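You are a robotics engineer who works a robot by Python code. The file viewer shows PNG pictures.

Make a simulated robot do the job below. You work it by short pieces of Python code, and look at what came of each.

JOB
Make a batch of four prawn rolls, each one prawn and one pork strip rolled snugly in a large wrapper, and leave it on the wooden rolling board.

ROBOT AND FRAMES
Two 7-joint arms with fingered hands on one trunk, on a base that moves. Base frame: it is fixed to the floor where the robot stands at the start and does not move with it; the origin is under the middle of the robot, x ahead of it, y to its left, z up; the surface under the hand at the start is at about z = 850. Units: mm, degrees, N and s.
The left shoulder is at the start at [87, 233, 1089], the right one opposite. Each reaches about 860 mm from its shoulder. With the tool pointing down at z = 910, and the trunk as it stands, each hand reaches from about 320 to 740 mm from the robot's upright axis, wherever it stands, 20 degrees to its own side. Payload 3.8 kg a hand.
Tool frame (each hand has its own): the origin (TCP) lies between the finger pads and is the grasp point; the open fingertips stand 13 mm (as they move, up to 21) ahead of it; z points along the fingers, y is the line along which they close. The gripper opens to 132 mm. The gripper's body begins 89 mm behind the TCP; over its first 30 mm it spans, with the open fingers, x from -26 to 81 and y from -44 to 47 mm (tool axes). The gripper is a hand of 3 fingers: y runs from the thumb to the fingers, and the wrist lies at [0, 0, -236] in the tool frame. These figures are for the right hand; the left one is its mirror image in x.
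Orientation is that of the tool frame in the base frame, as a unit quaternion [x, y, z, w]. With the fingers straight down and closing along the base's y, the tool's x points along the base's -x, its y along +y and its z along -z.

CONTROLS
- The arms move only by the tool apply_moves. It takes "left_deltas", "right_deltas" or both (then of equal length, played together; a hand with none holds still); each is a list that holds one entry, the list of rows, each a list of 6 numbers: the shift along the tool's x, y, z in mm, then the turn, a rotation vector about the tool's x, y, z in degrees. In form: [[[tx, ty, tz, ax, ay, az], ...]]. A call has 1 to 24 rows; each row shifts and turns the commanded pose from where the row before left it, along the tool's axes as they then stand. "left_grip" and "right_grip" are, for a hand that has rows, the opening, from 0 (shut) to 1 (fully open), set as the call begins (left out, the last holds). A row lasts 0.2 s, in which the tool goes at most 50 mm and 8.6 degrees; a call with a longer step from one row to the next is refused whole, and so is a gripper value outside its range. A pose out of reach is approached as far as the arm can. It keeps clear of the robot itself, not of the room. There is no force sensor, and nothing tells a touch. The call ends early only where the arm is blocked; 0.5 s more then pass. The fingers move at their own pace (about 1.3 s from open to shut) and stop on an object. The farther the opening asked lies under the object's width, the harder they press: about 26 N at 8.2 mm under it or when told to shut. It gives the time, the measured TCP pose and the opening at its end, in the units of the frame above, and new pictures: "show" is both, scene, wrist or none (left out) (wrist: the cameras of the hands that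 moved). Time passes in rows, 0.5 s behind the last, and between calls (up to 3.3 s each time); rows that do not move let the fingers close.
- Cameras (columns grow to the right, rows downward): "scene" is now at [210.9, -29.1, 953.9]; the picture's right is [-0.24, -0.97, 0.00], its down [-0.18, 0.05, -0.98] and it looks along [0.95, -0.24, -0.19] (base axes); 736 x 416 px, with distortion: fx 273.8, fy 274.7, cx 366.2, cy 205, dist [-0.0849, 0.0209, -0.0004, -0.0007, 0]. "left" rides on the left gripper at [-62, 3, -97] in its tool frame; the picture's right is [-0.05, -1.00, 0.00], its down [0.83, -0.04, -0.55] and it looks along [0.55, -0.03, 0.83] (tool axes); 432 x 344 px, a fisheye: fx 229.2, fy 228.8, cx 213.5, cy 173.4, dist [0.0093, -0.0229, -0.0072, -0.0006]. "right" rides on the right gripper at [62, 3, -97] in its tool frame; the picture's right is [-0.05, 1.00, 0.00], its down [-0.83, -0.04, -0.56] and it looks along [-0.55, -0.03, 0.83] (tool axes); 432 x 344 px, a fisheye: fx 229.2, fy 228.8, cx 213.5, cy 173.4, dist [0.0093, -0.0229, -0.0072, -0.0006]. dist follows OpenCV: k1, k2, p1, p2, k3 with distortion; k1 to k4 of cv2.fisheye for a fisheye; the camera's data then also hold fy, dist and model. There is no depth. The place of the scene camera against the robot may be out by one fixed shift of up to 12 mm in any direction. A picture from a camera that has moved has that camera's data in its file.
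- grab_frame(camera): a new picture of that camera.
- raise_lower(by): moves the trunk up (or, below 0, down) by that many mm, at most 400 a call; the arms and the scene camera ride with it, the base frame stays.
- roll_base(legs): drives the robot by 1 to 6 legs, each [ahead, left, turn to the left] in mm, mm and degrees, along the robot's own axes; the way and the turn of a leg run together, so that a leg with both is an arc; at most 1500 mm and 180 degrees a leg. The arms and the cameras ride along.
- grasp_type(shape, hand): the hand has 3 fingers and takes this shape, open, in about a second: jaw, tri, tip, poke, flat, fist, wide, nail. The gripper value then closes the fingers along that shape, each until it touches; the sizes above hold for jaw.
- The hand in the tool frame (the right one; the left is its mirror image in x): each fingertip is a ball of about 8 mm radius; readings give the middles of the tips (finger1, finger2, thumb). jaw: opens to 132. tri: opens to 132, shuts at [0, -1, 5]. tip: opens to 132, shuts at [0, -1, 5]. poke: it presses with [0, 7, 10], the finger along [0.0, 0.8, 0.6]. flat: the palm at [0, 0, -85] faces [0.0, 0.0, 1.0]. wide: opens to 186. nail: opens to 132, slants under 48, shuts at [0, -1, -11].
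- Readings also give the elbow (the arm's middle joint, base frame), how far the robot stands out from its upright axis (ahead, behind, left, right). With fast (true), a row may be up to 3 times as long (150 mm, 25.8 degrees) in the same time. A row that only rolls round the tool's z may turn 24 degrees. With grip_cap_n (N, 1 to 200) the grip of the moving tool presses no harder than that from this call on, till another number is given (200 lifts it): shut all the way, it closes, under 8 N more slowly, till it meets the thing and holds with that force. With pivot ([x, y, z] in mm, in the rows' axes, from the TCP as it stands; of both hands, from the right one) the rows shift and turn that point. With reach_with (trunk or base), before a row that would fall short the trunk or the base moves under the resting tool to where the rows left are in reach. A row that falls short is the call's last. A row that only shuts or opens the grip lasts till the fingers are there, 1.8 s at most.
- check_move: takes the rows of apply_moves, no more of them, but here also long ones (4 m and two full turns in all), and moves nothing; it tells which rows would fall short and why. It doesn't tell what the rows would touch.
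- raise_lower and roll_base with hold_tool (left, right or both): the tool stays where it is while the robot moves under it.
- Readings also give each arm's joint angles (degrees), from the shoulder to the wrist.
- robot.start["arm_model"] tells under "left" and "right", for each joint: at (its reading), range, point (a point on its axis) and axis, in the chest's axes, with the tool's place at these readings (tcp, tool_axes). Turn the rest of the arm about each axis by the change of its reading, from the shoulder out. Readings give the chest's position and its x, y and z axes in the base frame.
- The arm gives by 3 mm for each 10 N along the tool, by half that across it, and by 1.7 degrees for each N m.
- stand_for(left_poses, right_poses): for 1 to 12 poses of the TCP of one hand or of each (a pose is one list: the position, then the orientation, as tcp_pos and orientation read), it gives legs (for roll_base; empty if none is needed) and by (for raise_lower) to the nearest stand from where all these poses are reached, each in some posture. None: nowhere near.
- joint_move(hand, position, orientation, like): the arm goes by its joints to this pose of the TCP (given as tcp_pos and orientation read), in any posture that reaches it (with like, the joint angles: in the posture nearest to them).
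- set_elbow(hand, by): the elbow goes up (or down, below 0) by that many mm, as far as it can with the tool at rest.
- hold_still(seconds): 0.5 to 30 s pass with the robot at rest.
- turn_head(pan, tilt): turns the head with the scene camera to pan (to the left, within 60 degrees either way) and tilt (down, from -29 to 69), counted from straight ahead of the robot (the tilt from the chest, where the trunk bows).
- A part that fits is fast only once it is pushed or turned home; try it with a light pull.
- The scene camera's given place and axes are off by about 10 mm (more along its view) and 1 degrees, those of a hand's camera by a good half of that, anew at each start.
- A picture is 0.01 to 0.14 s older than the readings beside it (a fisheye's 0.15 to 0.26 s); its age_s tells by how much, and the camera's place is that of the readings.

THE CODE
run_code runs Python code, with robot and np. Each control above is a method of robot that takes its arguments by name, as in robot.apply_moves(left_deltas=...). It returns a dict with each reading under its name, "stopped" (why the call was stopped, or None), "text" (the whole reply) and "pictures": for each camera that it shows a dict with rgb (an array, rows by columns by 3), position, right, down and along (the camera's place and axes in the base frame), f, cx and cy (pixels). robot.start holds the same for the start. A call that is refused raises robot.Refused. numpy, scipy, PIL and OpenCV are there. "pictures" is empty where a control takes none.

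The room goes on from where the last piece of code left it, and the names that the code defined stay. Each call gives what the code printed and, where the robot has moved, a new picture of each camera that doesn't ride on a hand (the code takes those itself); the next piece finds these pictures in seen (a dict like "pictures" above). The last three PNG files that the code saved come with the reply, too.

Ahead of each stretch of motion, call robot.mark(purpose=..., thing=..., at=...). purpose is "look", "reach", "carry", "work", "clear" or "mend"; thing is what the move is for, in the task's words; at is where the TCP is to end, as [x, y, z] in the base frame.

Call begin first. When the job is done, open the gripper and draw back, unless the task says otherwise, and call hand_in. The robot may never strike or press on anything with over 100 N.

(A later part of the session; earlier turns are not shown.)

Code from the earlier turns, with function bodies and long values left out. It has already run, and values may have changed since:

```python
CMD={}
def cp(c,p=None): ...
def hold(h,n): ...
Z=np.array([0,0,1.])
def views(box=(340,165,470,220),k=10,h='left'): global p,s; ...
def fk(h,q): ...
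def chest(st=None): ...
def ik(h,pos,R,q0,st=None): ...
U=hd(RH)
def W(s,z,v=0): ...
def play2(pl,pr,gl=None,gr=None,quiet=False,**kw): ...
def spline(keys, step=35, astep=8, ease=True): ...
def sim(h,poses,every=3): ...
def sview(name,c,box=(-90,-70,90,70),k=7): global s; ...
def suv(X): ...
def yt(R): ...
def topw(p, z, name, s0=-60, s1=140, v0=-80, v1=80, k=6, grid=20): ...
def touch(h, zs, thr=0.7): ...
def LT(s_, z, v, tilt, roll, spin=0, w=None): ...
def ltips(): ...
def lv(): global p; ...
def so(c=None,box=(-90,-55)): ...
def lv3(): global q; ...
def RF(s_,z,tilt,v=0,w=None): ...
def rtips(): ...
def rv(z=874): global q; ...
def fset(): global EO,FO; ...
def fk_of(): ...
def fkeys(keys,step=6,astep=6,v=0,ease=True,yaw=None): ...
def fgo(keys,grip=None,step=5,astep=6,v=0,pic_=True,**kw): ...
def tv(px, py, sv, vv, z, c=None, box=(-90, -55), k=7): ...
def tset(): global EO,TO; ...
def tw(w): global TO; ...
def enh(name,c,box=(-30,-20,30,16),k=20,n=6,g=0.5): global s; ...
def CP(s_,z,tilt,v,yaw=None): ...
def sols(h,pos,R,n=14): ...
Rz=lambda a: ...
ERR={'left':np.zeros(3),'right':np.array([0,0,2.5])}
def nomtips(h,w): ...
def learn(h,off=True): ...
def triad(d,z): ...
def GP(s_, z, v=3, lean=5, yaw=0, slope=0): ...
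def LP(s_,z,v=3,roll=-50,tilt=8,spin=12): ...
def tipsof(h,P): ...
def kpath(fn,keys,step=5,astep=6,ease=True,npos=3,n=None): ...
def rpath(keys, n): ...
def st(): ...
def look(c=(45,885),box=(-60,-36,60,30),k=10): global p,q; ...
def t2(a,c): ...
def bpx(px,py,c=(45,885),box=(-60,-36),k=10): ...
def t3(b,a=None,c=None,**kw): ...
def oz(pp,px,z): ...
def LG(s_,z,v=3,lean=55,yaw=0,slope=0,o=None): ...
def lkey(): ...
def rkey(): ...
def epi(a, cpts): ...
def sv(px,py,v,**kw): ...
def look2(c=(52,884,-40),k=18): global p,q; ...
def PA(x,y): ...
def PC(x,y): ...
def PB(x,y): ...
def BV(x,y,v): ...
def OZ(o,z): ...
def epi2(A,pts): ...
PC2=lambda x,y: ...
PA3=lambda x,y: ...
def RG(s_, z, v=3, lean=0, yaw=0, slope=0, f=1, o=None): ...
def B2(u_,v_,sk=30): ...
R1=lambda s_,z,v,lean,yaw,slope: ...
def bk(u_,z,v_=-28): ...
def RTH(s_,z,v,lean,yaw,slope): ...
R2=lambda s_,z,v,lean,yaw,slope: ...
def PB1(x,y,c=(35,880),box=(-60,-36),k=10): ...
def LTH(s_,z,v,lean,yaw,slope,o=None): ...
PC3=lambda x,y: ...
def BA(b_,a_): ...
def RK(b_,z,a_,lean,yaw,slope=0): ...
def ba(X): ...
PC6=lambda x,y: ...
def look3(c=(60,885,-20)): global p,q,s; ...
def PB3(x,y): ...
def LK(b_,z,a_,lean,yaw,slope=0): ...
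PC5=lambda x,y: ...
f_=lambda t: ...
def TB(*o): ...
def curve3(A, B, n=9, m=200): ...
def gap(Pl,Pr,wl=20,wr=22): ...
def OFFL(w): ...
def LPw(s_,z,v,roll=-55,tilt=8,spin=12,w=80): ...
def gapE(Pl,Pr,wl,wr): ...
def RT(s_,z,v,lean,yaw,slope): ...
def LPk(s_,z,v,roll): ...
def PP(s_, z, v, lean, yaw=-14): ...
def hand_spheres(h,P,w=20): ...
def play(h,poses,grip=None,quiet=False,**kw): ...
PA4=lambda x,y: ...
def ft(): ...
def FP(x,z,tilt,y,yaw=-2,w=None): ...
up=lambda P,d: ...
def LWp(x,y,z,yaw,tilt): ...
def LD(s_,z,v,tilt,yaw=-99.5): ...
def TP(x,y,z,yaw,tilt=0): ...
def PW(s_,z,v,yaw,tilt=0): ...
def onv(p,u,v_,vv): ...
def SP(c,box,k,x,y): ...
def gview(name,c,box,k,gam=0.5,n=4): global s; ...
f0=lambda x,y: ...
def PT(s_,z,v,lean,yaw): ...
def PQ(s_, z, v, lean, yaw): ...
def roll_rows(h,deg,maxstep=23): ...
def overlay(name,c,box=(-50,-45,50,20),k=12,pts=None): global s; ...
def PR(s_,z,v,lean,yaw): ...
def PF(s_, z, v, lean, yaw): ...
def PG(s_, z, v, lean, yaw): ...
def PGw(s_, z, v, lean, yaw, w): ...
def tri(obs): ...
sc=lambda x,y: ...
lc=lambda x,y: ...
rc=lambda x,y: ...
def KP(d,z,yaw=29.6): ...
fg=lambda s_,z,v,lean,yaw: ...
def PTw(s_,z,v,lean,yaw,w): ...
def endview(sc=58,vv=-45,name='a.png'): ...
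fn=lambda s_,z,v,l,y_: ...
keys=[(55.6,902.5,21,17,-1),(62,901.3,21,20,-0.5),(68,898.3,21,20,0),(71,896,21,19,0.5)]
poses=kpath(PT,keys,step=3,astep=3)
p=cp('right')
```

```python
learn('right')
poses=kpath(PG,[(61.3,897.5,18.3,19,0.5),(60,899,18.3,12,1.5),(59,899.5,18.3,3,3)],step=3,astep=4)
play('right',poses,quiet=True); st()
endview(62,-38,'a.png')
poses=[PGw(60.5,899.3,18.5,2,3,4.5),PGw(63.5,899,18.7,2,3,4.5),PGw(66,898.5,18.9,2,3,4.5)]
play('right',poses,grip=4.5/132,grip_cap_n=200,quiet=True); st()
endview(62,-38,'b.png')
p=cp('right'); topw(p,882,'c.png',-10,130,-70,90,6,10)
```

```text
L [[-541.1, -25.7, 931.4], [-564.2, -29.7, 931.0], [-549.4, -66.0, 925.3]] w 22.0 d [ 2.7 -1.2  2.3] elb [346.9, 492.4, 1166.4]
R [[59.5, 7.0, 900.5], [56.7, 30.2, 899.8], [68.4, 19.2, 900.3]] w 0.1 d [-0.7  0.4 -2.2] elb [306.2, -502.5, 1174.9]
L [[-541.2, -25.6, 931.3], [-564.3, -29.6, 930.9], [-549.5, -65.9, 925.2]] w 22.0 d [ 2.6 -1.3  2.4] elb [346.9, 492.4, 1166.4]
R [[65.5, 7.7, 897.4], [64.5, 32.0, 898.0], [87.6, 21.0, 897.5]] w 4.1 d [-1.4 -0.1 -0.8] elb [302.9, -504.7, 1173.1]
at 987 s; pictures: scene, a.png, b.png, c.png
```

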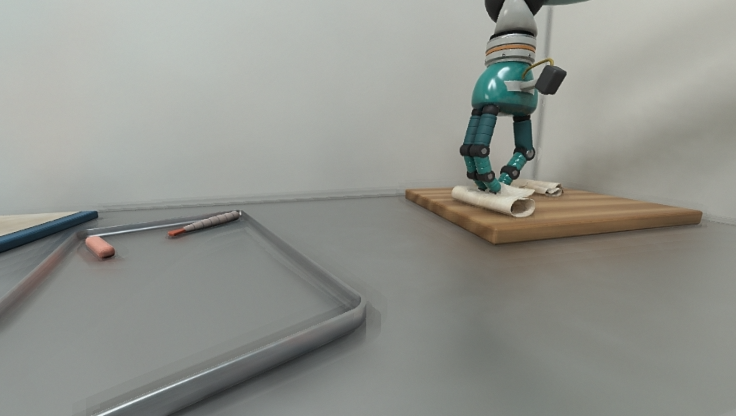

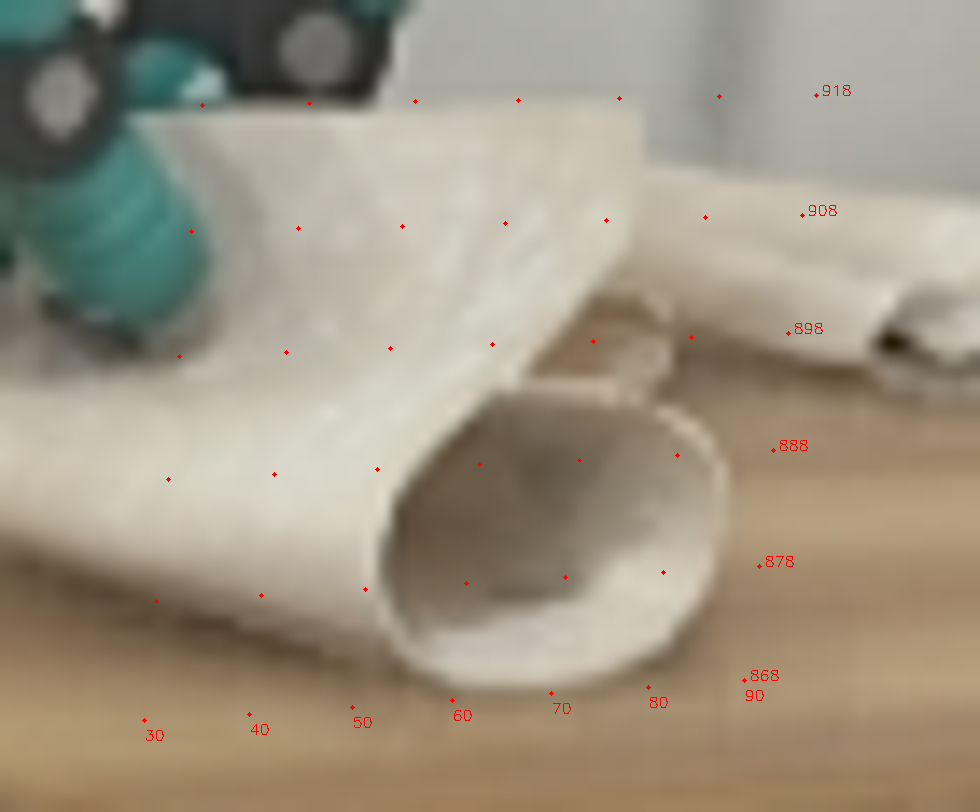

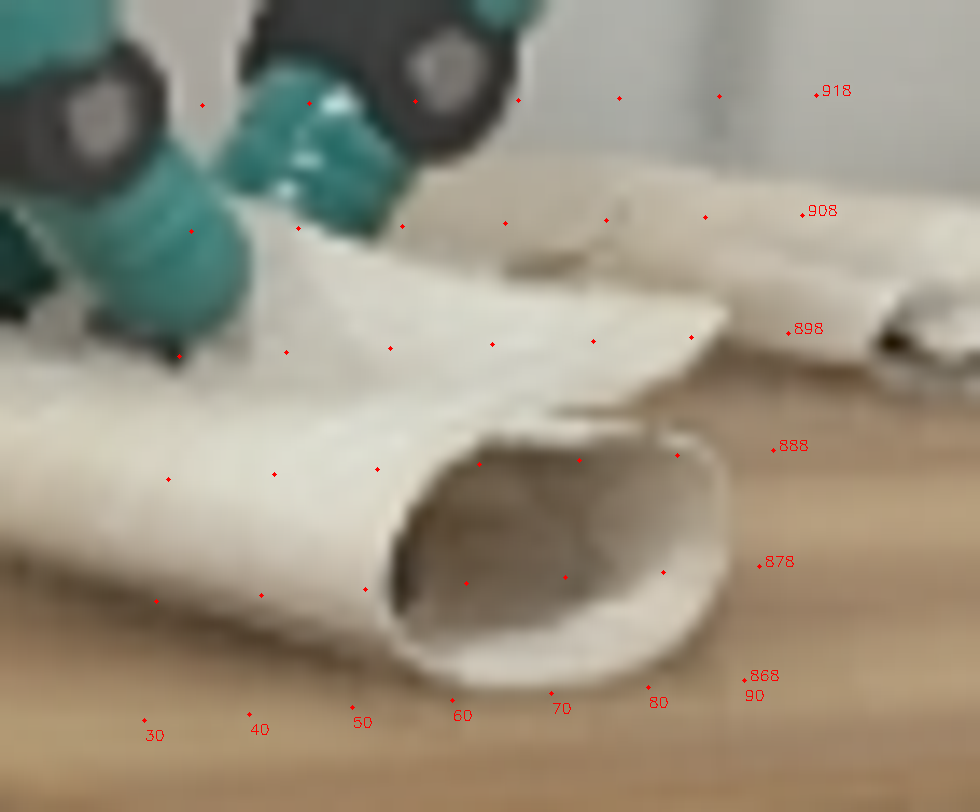

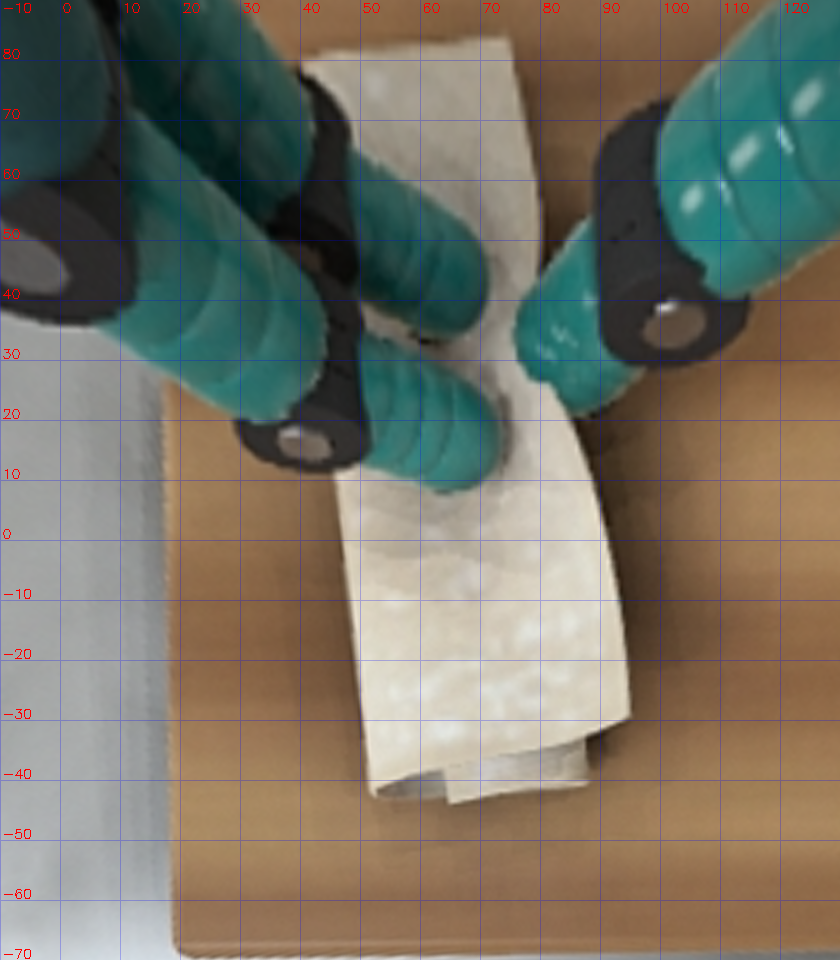

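```python
st()
sview('b.png',W(66,878,10),(-60,-55,60,40),8)
p=cp('right'); topw(p,886,'c.png',-10,130,-70,90,6,10)
```

```text
L [[-541.2, -25.6, 931.3], [-564.3, -29.6, 930.9], [-549.5, -65.9, 925.2]] w 22.0 d [ 2.6 -1.3  2.4] elb [346.9, 492.4, 1166.4]
R [[65.5, 7.7, 897.4], [64.5, 32.0, 898.0], [87.6, 21.0, 897.5]] w 4.1 d [-1.4 -0.1 -0.8] elb [302.9, -504.7, 1173.1]
at 987 s; pictures: b.png, c.png
```

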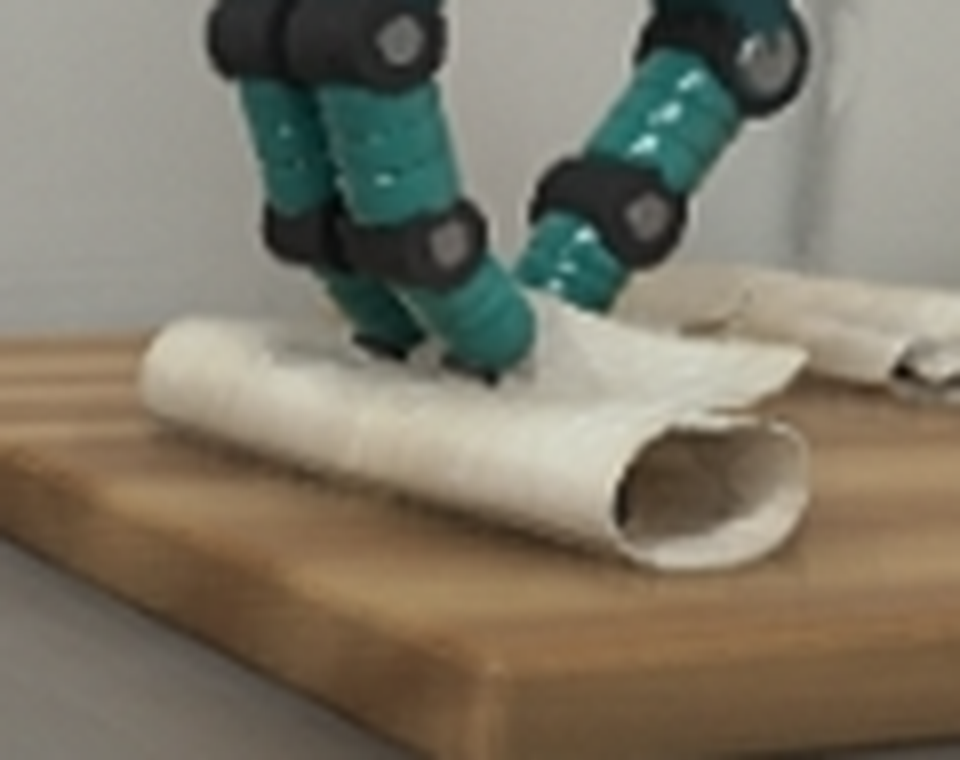

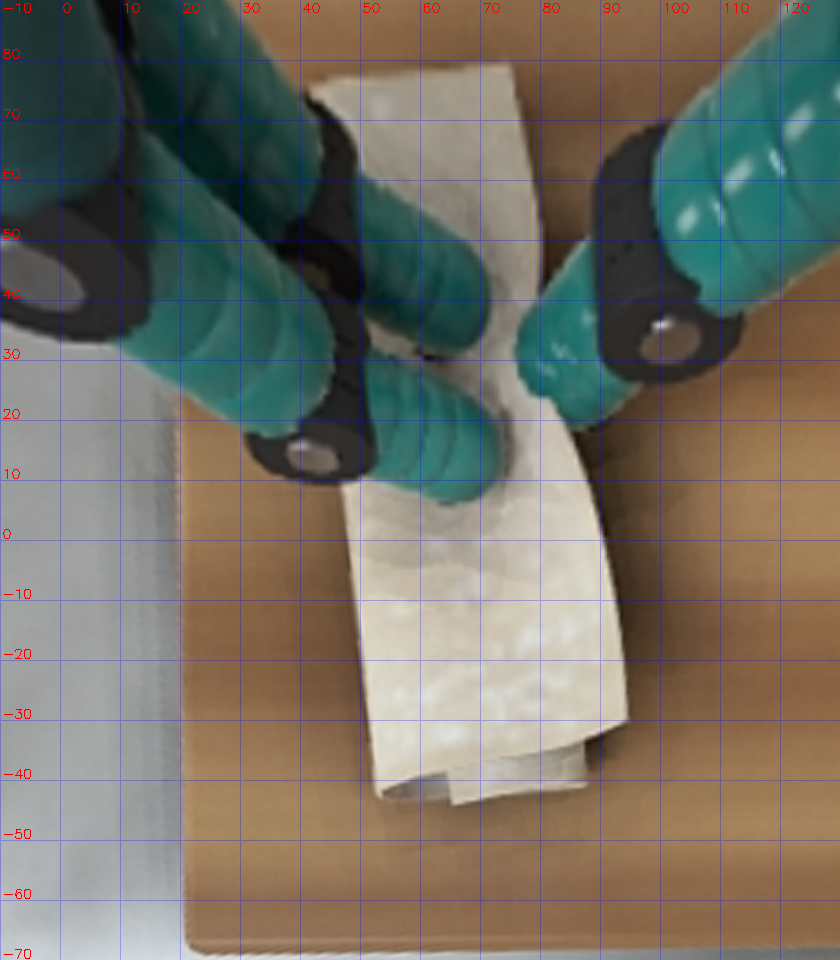

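```python
learn('right',False)
robot.mark(purpose='work',thing='third roll (snug it up)',at=list(PGw(66,896,19.5,26,5,5)[0]))
poses=[PGw(65.7,897.3,19.7,6,4,12),PGw(66.3,897,19.7,12,5,12),PGw(67,896.5,19.7,19,5.5,12),PGw(67.5,896.3,19.7,24,6,12),PGw(67.7,896.3,19.7,26,6,12)]
play('right',poses,grip=12/132,quiet=True); st()
endview(66,-40,'a.png')
p=cp('right'); topw(p,884,'c.png',-10,130,-70,90,6,10)
sview('b.png',W(66,878,10),(-60,-55,60,40),8)
```

```text
L [[-541.3, -25.7, 931.3], [-564.4, -29.6, 930.9], [-549.6, -65.9, 925.2]] w 22.0 d [ 2.6 -1.4  2.4] elb [346.9, 492.4, 1166.4]
R [[70.5, 7.6, 898.1], [68.1, 30.7, 897.4], [95.1, 22.9, 886.0]] w 12.0 d [-1.2  1.2 -2.3] elb [268.0, -527.4, 1155.2]
at 988 s; pictures: scene, a.png, c.png, b.png
```

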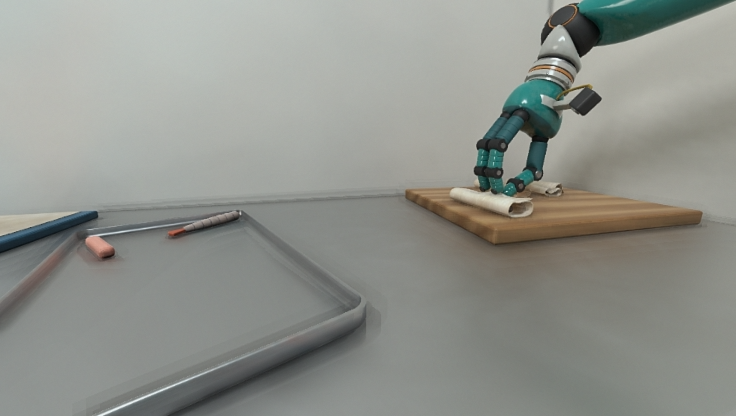

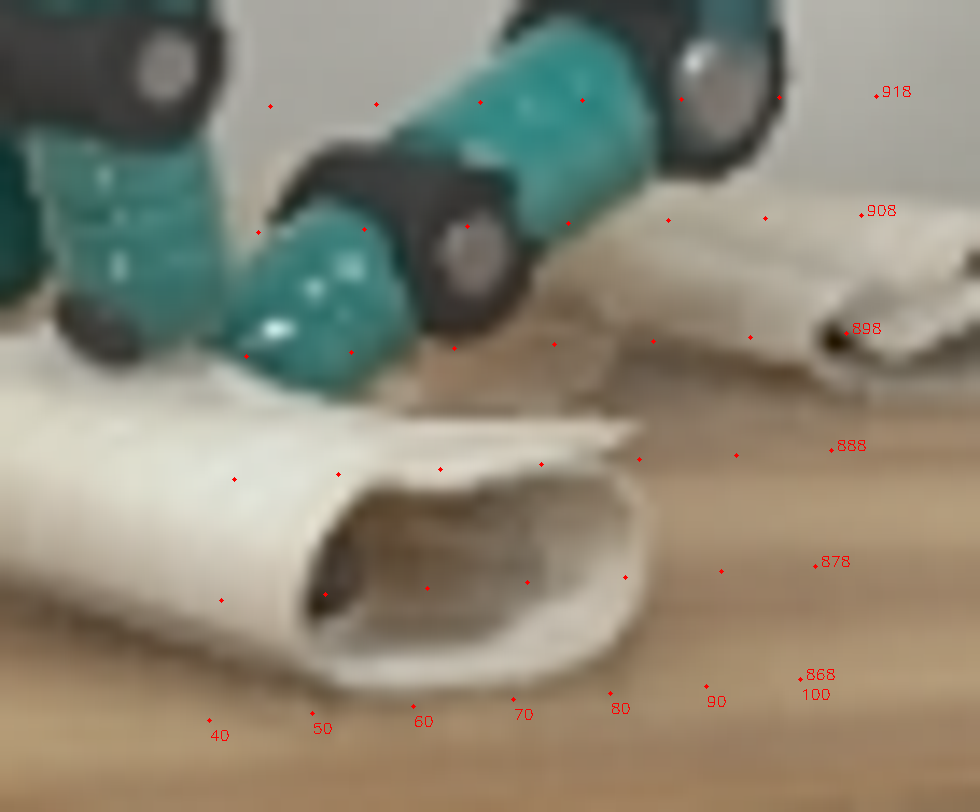

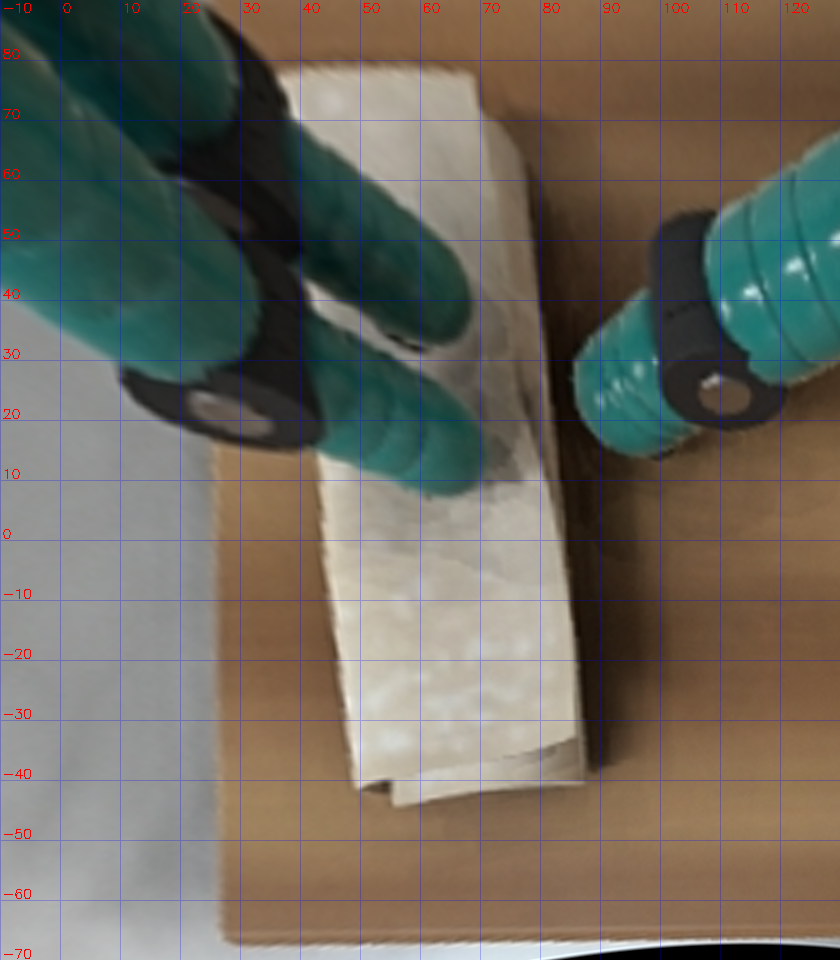

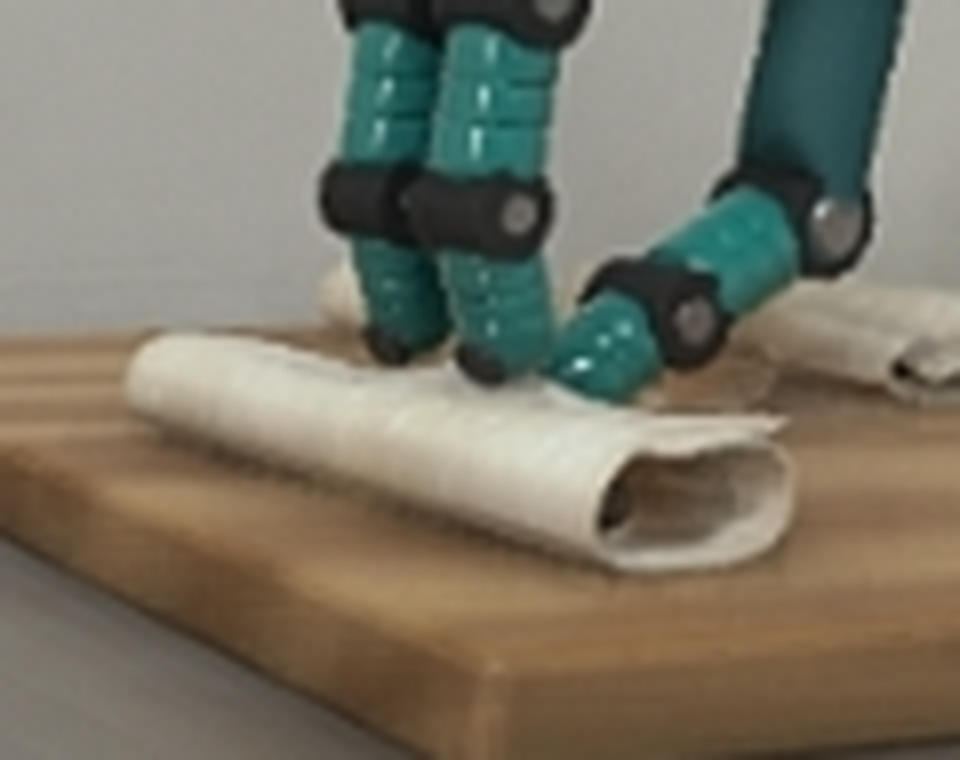

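```python
p0,R0=CMD['right']
robot.mark(purpose='clear',thing='third roll',at=list(p0+Z*5))
play('right',[(p0+Z*1.5+U*0.5,R0),(p0+Z*3.5+U*0.5,R0),(p0+Z*5+U*0.5,R0),(p0+Z*5+U*0.5,R0)],quiet=True); st()
endview(66,-40,'a.png')
p=cp('right'); topw(p,884,'c.png',-10,130,-70,90,6,10)
sview('b.png',W(66,878,10),(-60,-55,60,40),8)
```

```text
L [[-541.2, -25.7, 931.4], [-564.3, -29.7, 931.0], [-549.5, -66.0, 925.3]] w 22.0 d [ 2.7 -1.3  2.3] elb [346.9, 492.4, 1166.4]
R [[70.2, 8.1, 902.5], [67.8, 31.2, 901.8], [94.8, 23.4, 890.4]] w 12.0 d [-1.8  0.5 -1.7] elb [267.3, -526.1, 1152.7]
at 989 s; pictures: scene, a.png, c.png, b.png
```

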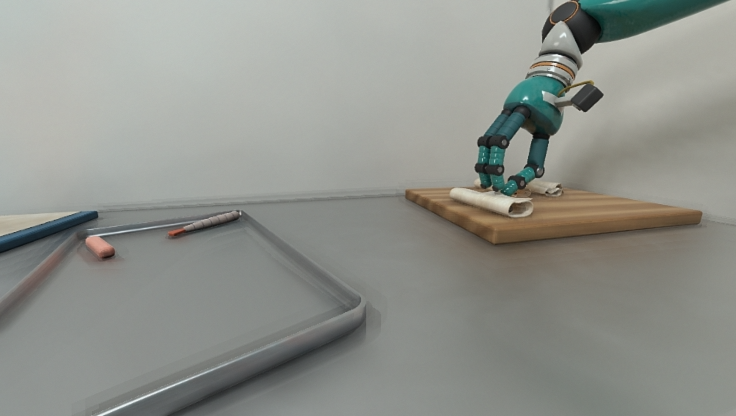

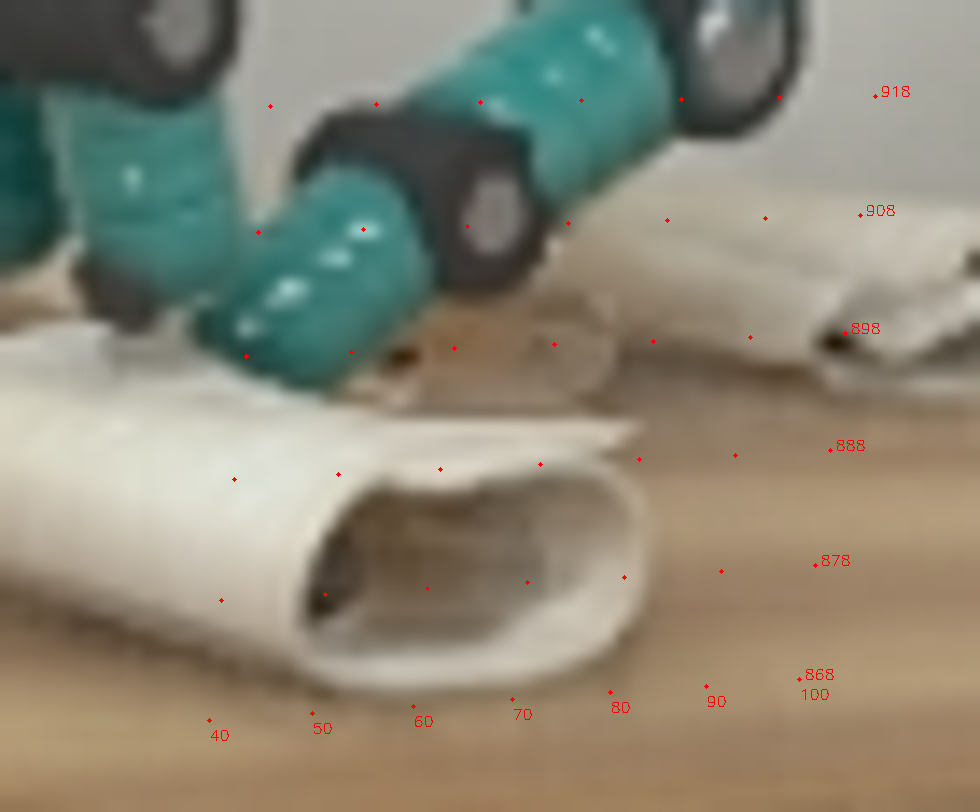

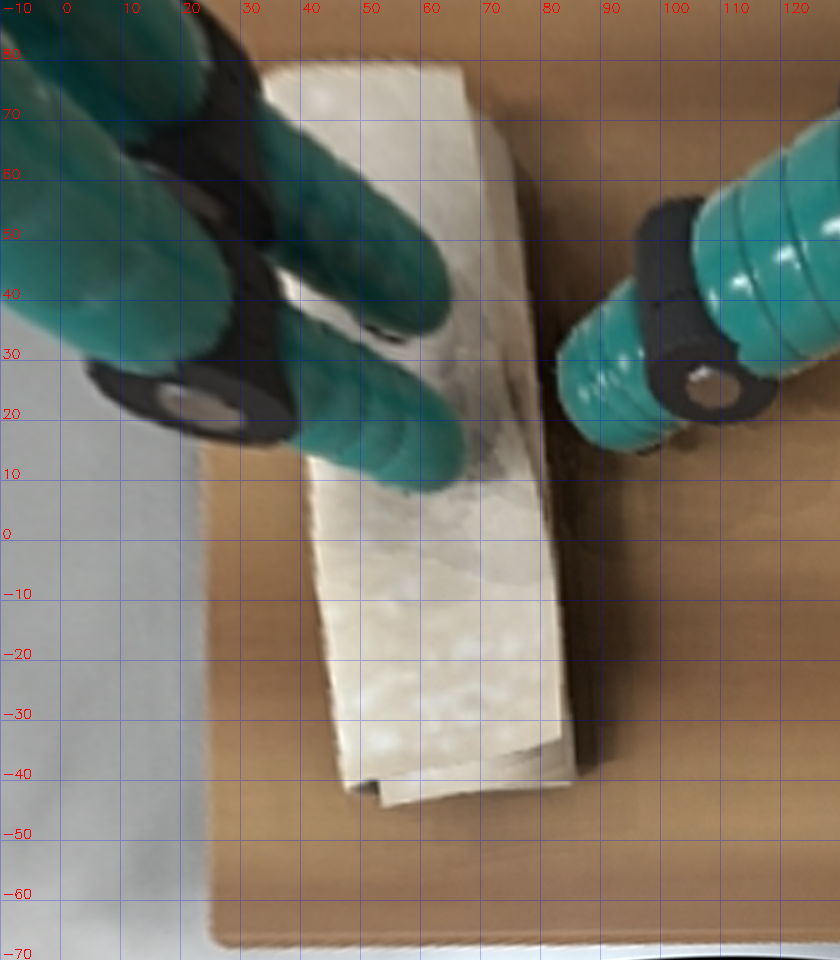

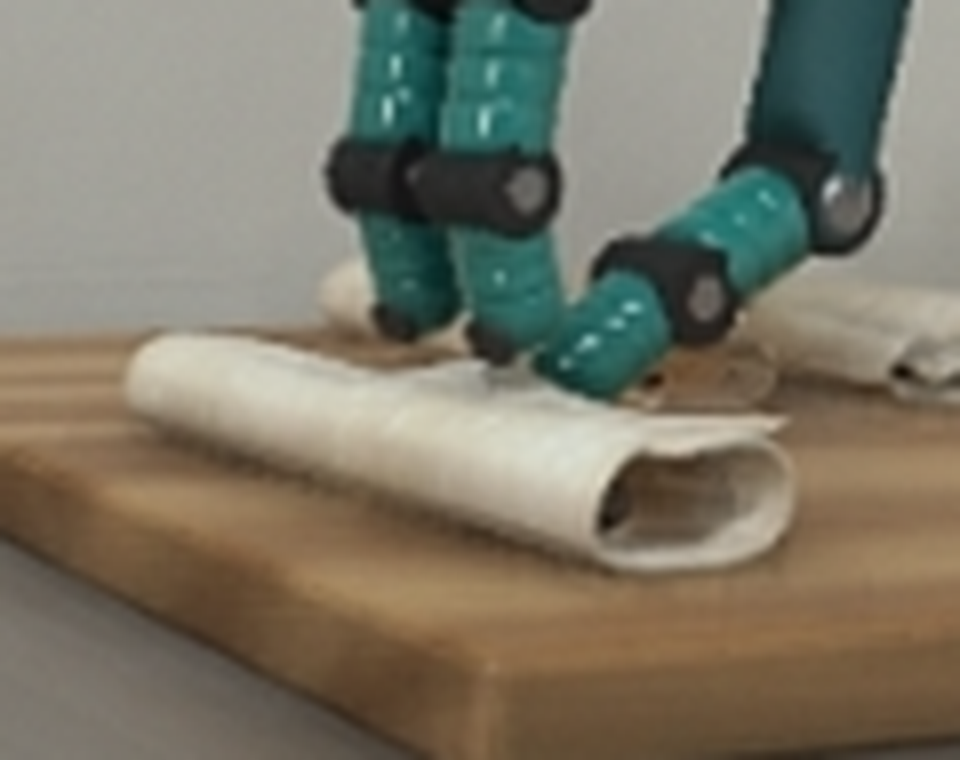

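```python
learn('right',False)
fn=lambda s_,z,v,l,y_: PGw(s_,z,v,l,y_,42)
T,R=CMD['right']; F=suv(T-ERR['right']+R.apply([0,8.3+21,5])); print(F)
keys=[(F[0],F[2],F[1],26,6),(47,911,17.5,14,6),(35,904,15,3,6.5),(31.5,893,14,-1,6.5),(31.5,882.5,14,-2,6.5)]
poses=kpath(fn,keys,step=8,astep=6)
robot.mark(purpose='reach',thing='third roll',at=list(poses[-1][0]))
play('right',poses[:1],quiet=True) if False else None
print([np.round(suv(q[0]-ERR['right']+q[1].apply([0,-8.8-21,4])),0).tolist() for q in poses])
play('right',poses,grip=42/132,quiet=True); learn('right'); st()
p=cp('right'); topw(p,882,'c.png',-10,130,-70,90,6,10)
sview('b.png',W(60,878,10),(-60,-55,60,40),8)
```

```text
[ 55.3  18.8 908.8]
[[108.0, 24.0, 888.0], [106.0, 24.0, 894.0], [102.0, 23.0, 900.0], [97.0, 22.0, 902.0], [92.0, 21.0, 901.0], [90.0, 21.0, 896.0], [90.0, 21.0, 889.0], [90.0, 21.0, 886.0]]
L [[-541.1, -25.7, 931.4], [-564.2, -29.7, 931.0], [-549.4, -66.0, 925.3]] w 22.0 d [ 2.7 -1.2  2.3] elb [345.1, 492.3, 1162.7]
R [[33.2, 2.6, 884.1], [30.6, 26.3, 882.7], [90.3, 21.3, 885.6]] w 41.8 d [-1.9  0.6 -2.4] elb [315.8, -499.4, 1172.0]
at 991 s; pictures: scene, c.png, b.png
```

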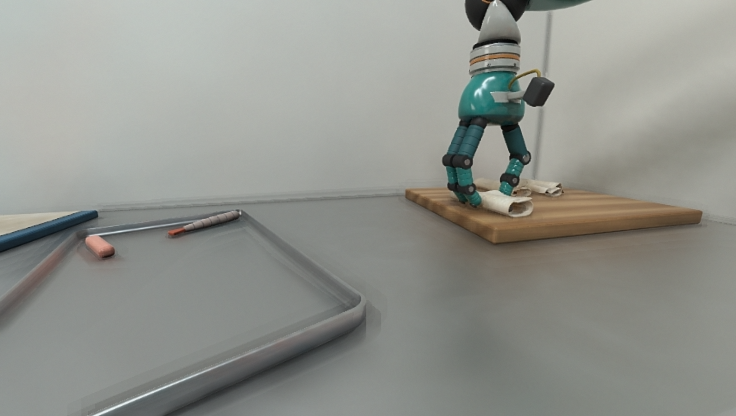

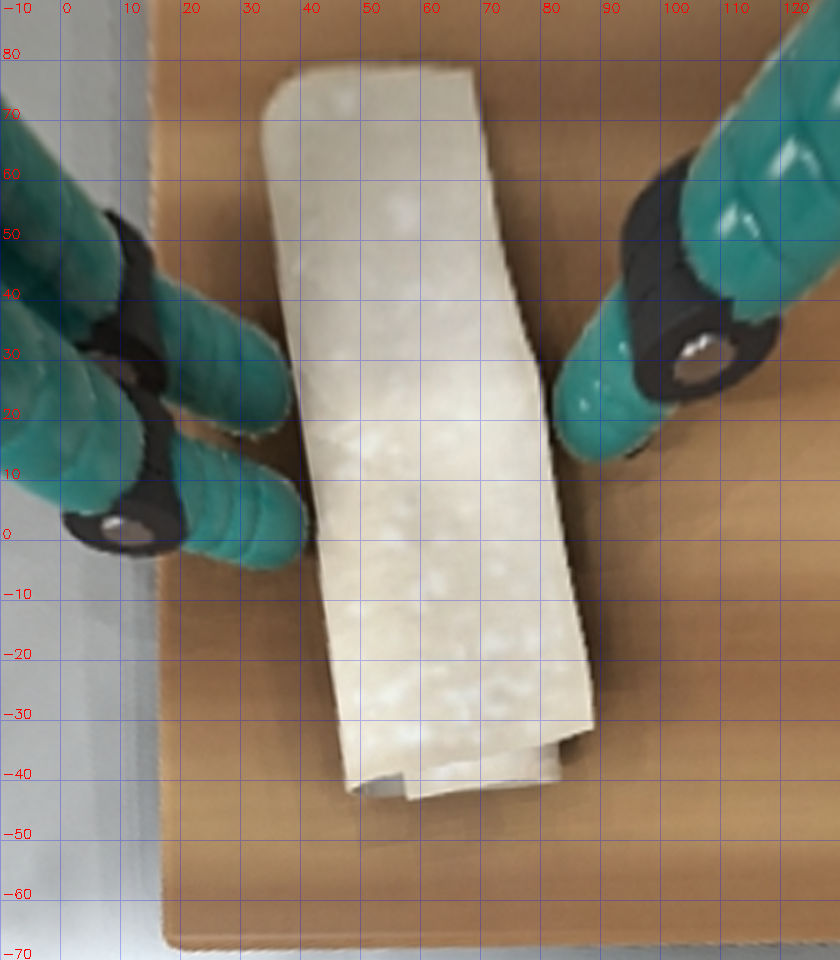

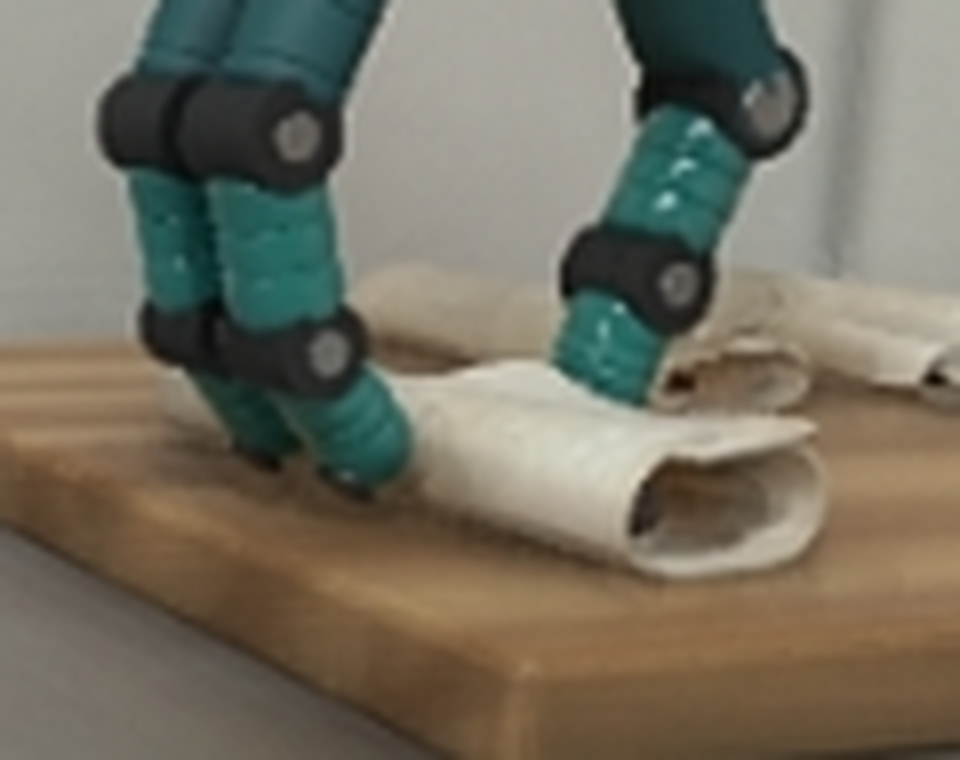

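```python
robot.mark(purpose='carry',thing='third roll',at=list(fn(156,882,0,-2,0)[0]))
poses=kpath(fn,[(32,883,14.3,-2,6.5),(37,882,14,-2,6),(54,882,12,-2,4)],step=5)
play('right',poses,quiet=True); st()
p=cp('right'); topw(p,882,'c.png',10,150,-70,90,6,10)
endview(85,-42,'a.png')
```

```text
L [[-541.4, -25.8, 931.4], [-564.5, -29.7, 931.0], [-549.7, -66.1, 925.3]] w 22.0 d [ 2.7 -1.5  2.3] elb [346.1, 491.1, 1163.7]
R [[55.6, -1.7, 882.8], [54.0, 22.0, 881.4], [113.5, 14.5, 884.1]] w 41.9 d [ 0.2  0.8 -2.1] elb [301.5, -503.4, 1178.7]
at 993 s; pictures: scene, c.png, a.png
```

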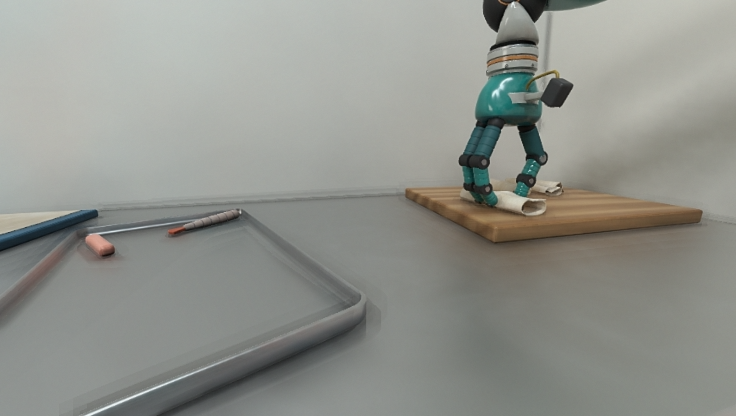

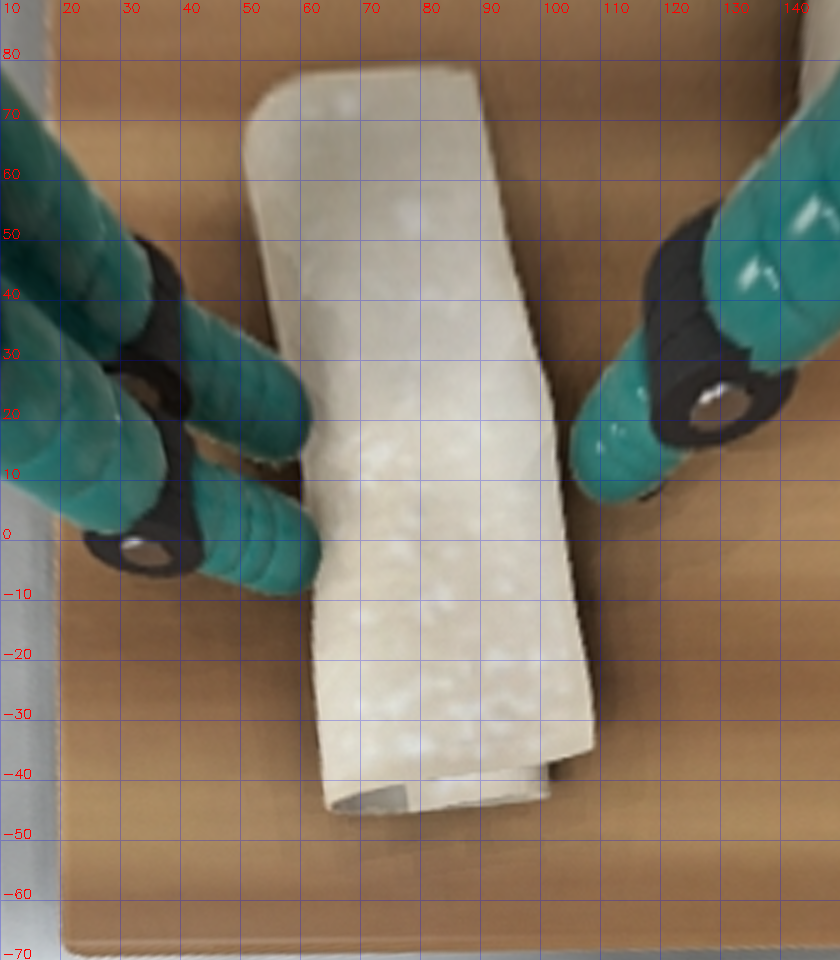

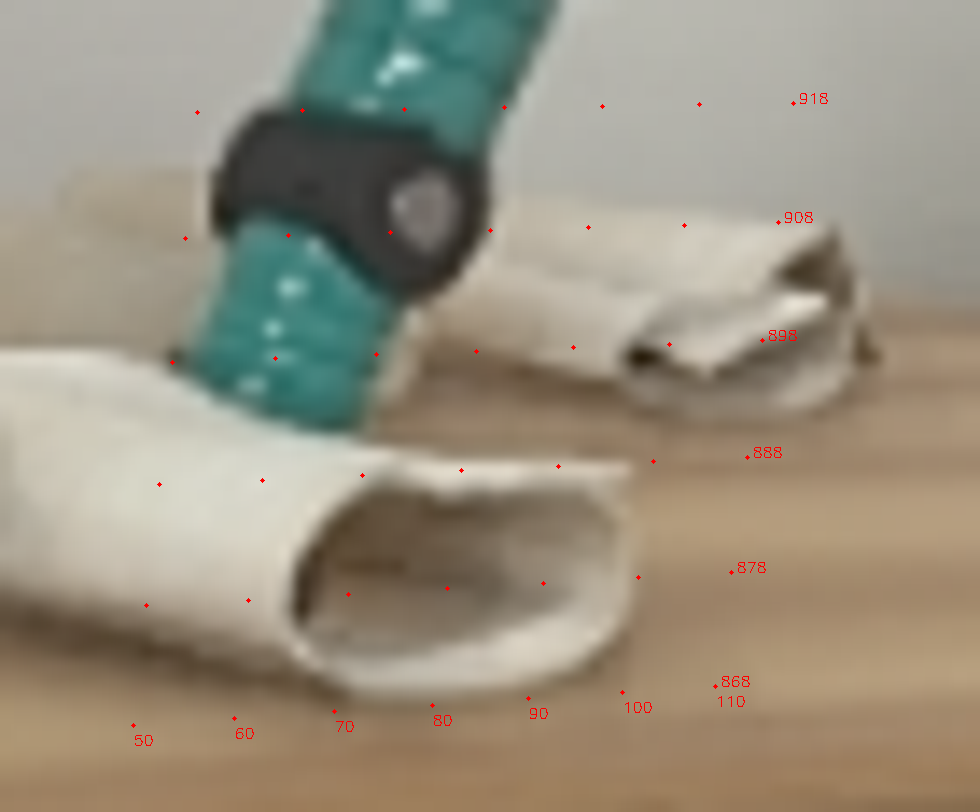

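```python
learn('right',False)
poses=kpath(fn,[(54.8,882,10.2,-2,4),(75,882,2,-2,1),(98,882,-3.5,-2,-1)],step=7)
play('right',poses,quiet=True); st()
p=cp('right'); topw(p,882,'c.png',50,210,-80,100,5,10)
```

```text
L [[-541.2, -25.7, 931.4], [-564.3, -29.7, 931.0], [-549.5, -66.0, 925.3]] w 22.0 d [ 2.7 -1.3  2.3] elb [346.1, 491.1, 1163.7]
R [[99.4, -15.8, 881.9], [99.8, 8.0, 880.5], [158.4, -4.6, 883.4]] w 41.9 d [ 0.9  1.9 -1.1] elb [266.3, -521.8, 1173.4]
at 994 s; pictures: scene, c.png
```

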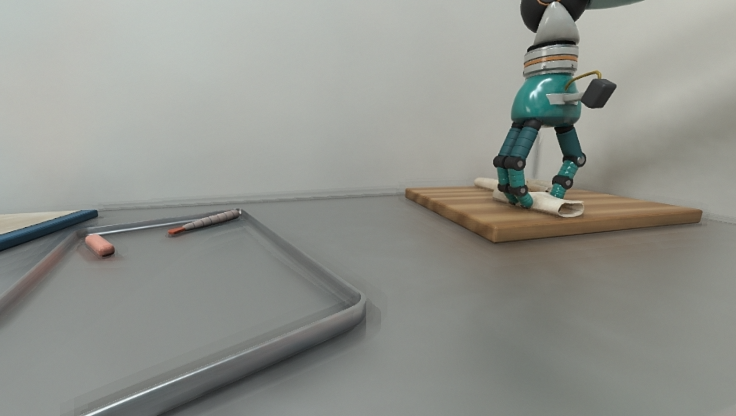

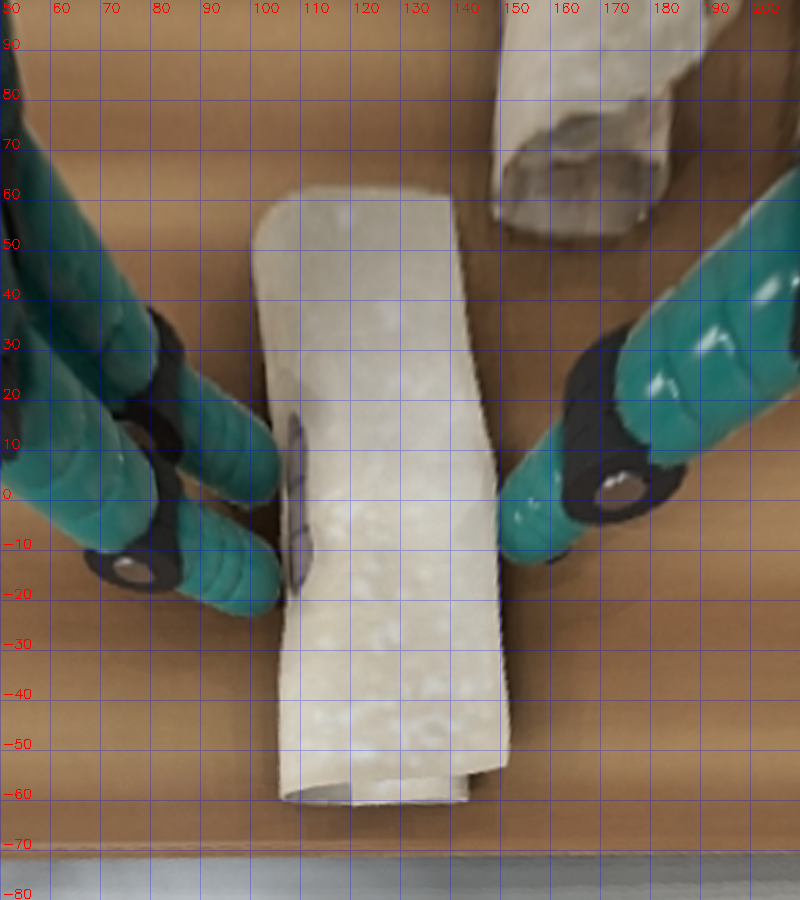

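```python
poses=[fn(96,882.3,-3.5,-2,-1),fn(94,882.5,-3.5,-2,-1),fn(94,882.5,-3.5,-2,-1)]
robot.mark(purpose='mend',thing='third roll',at=list(poses[-1][0]))
play('right',poses,grip=50/132,quiet=True); st()
p=cp('right'); topw(p,882,'c.png',50,210,-80,100,5,10)
sview('b.png',W(125,878,0),(-55,-45,55,35),9)
```

```text
L [[-541.3, -25.7, 931.3], [-564.4, -29.6, 930.9], [-549.6, -65.9, 925.2]] w 22.0 d [ 2.6 -1.4  2.4] elb [346.1, 491.1, 1163.7]
R [[88.3, -15.4, 880.8], [88.3, 8.8, 880.2], [155.8, -5.0, 883.4]] w 49.5 d [-0.1 -0.9 -0.2] elb [269.0, -520.6, 1172.8]
at 995 s; pictures: scene, c.png, b.png
```

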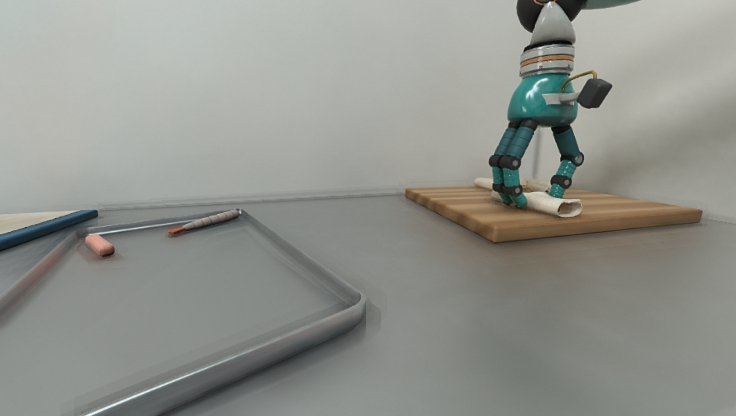

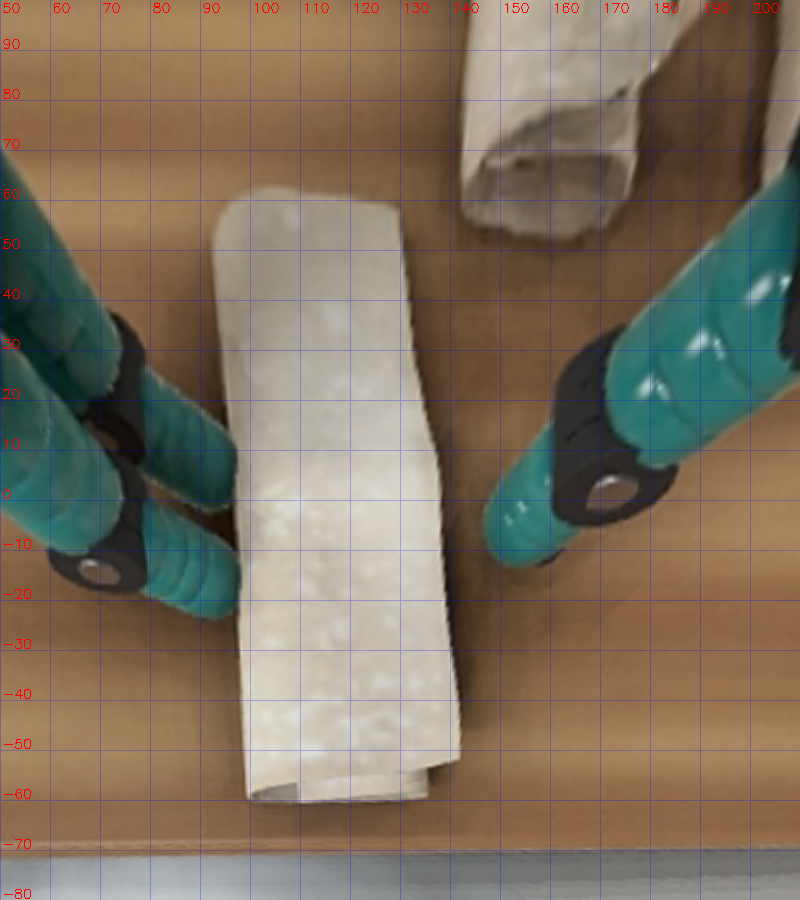

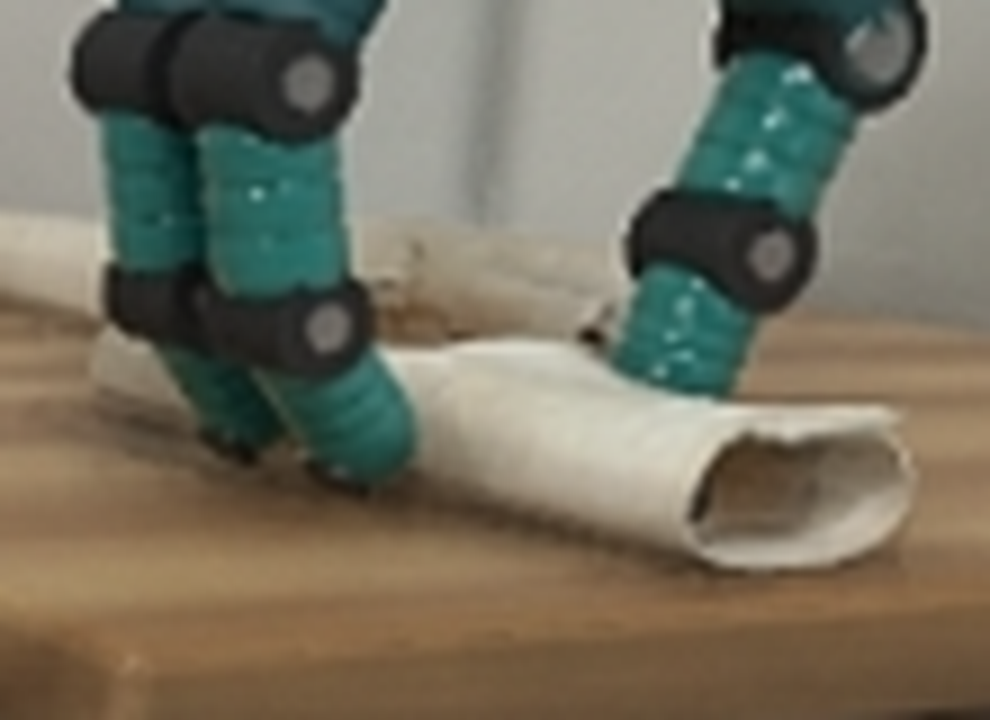

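```python
learn('right')
fn=lambda s_,z,v,l,y_: PGw(s_,z,v,l,y_,49.5)
robot.mark(purpose='carry',thing='third roll',at=list(fn(146,882,-3,-2,0)[0]))
poses=kpath(fn,[(88.3,880.6,-3.3,-2,-1),(95,881.3,-3.3,-2,0),(122,881.3,-3,-2,0)],step=4.5)
play('right',poses+[poses[-1]],quiet=True); st()
p=cp('right'); topw(p,882,'c.png',70,230,-80,100,5,10)
```

```text
L [[-541.2, -25.7, 931.4], [-564.3, -29.7, 931.0], [-549.5, -66.0, 925.3]] w 22.0 d [ 2.7 -1.3  2.3] elb [346.1, 491.1, 1163.7]
R [[121.8, -13.6, 882.6], [121.3, 10.6, 881.9], [189.1, -2.1, 884.8]] w 49.6 d [-1.5 -0.9 -1. ] elb [255.6, -528.8, 1169.9]
at 997 s; pictures: scene, c.png
```

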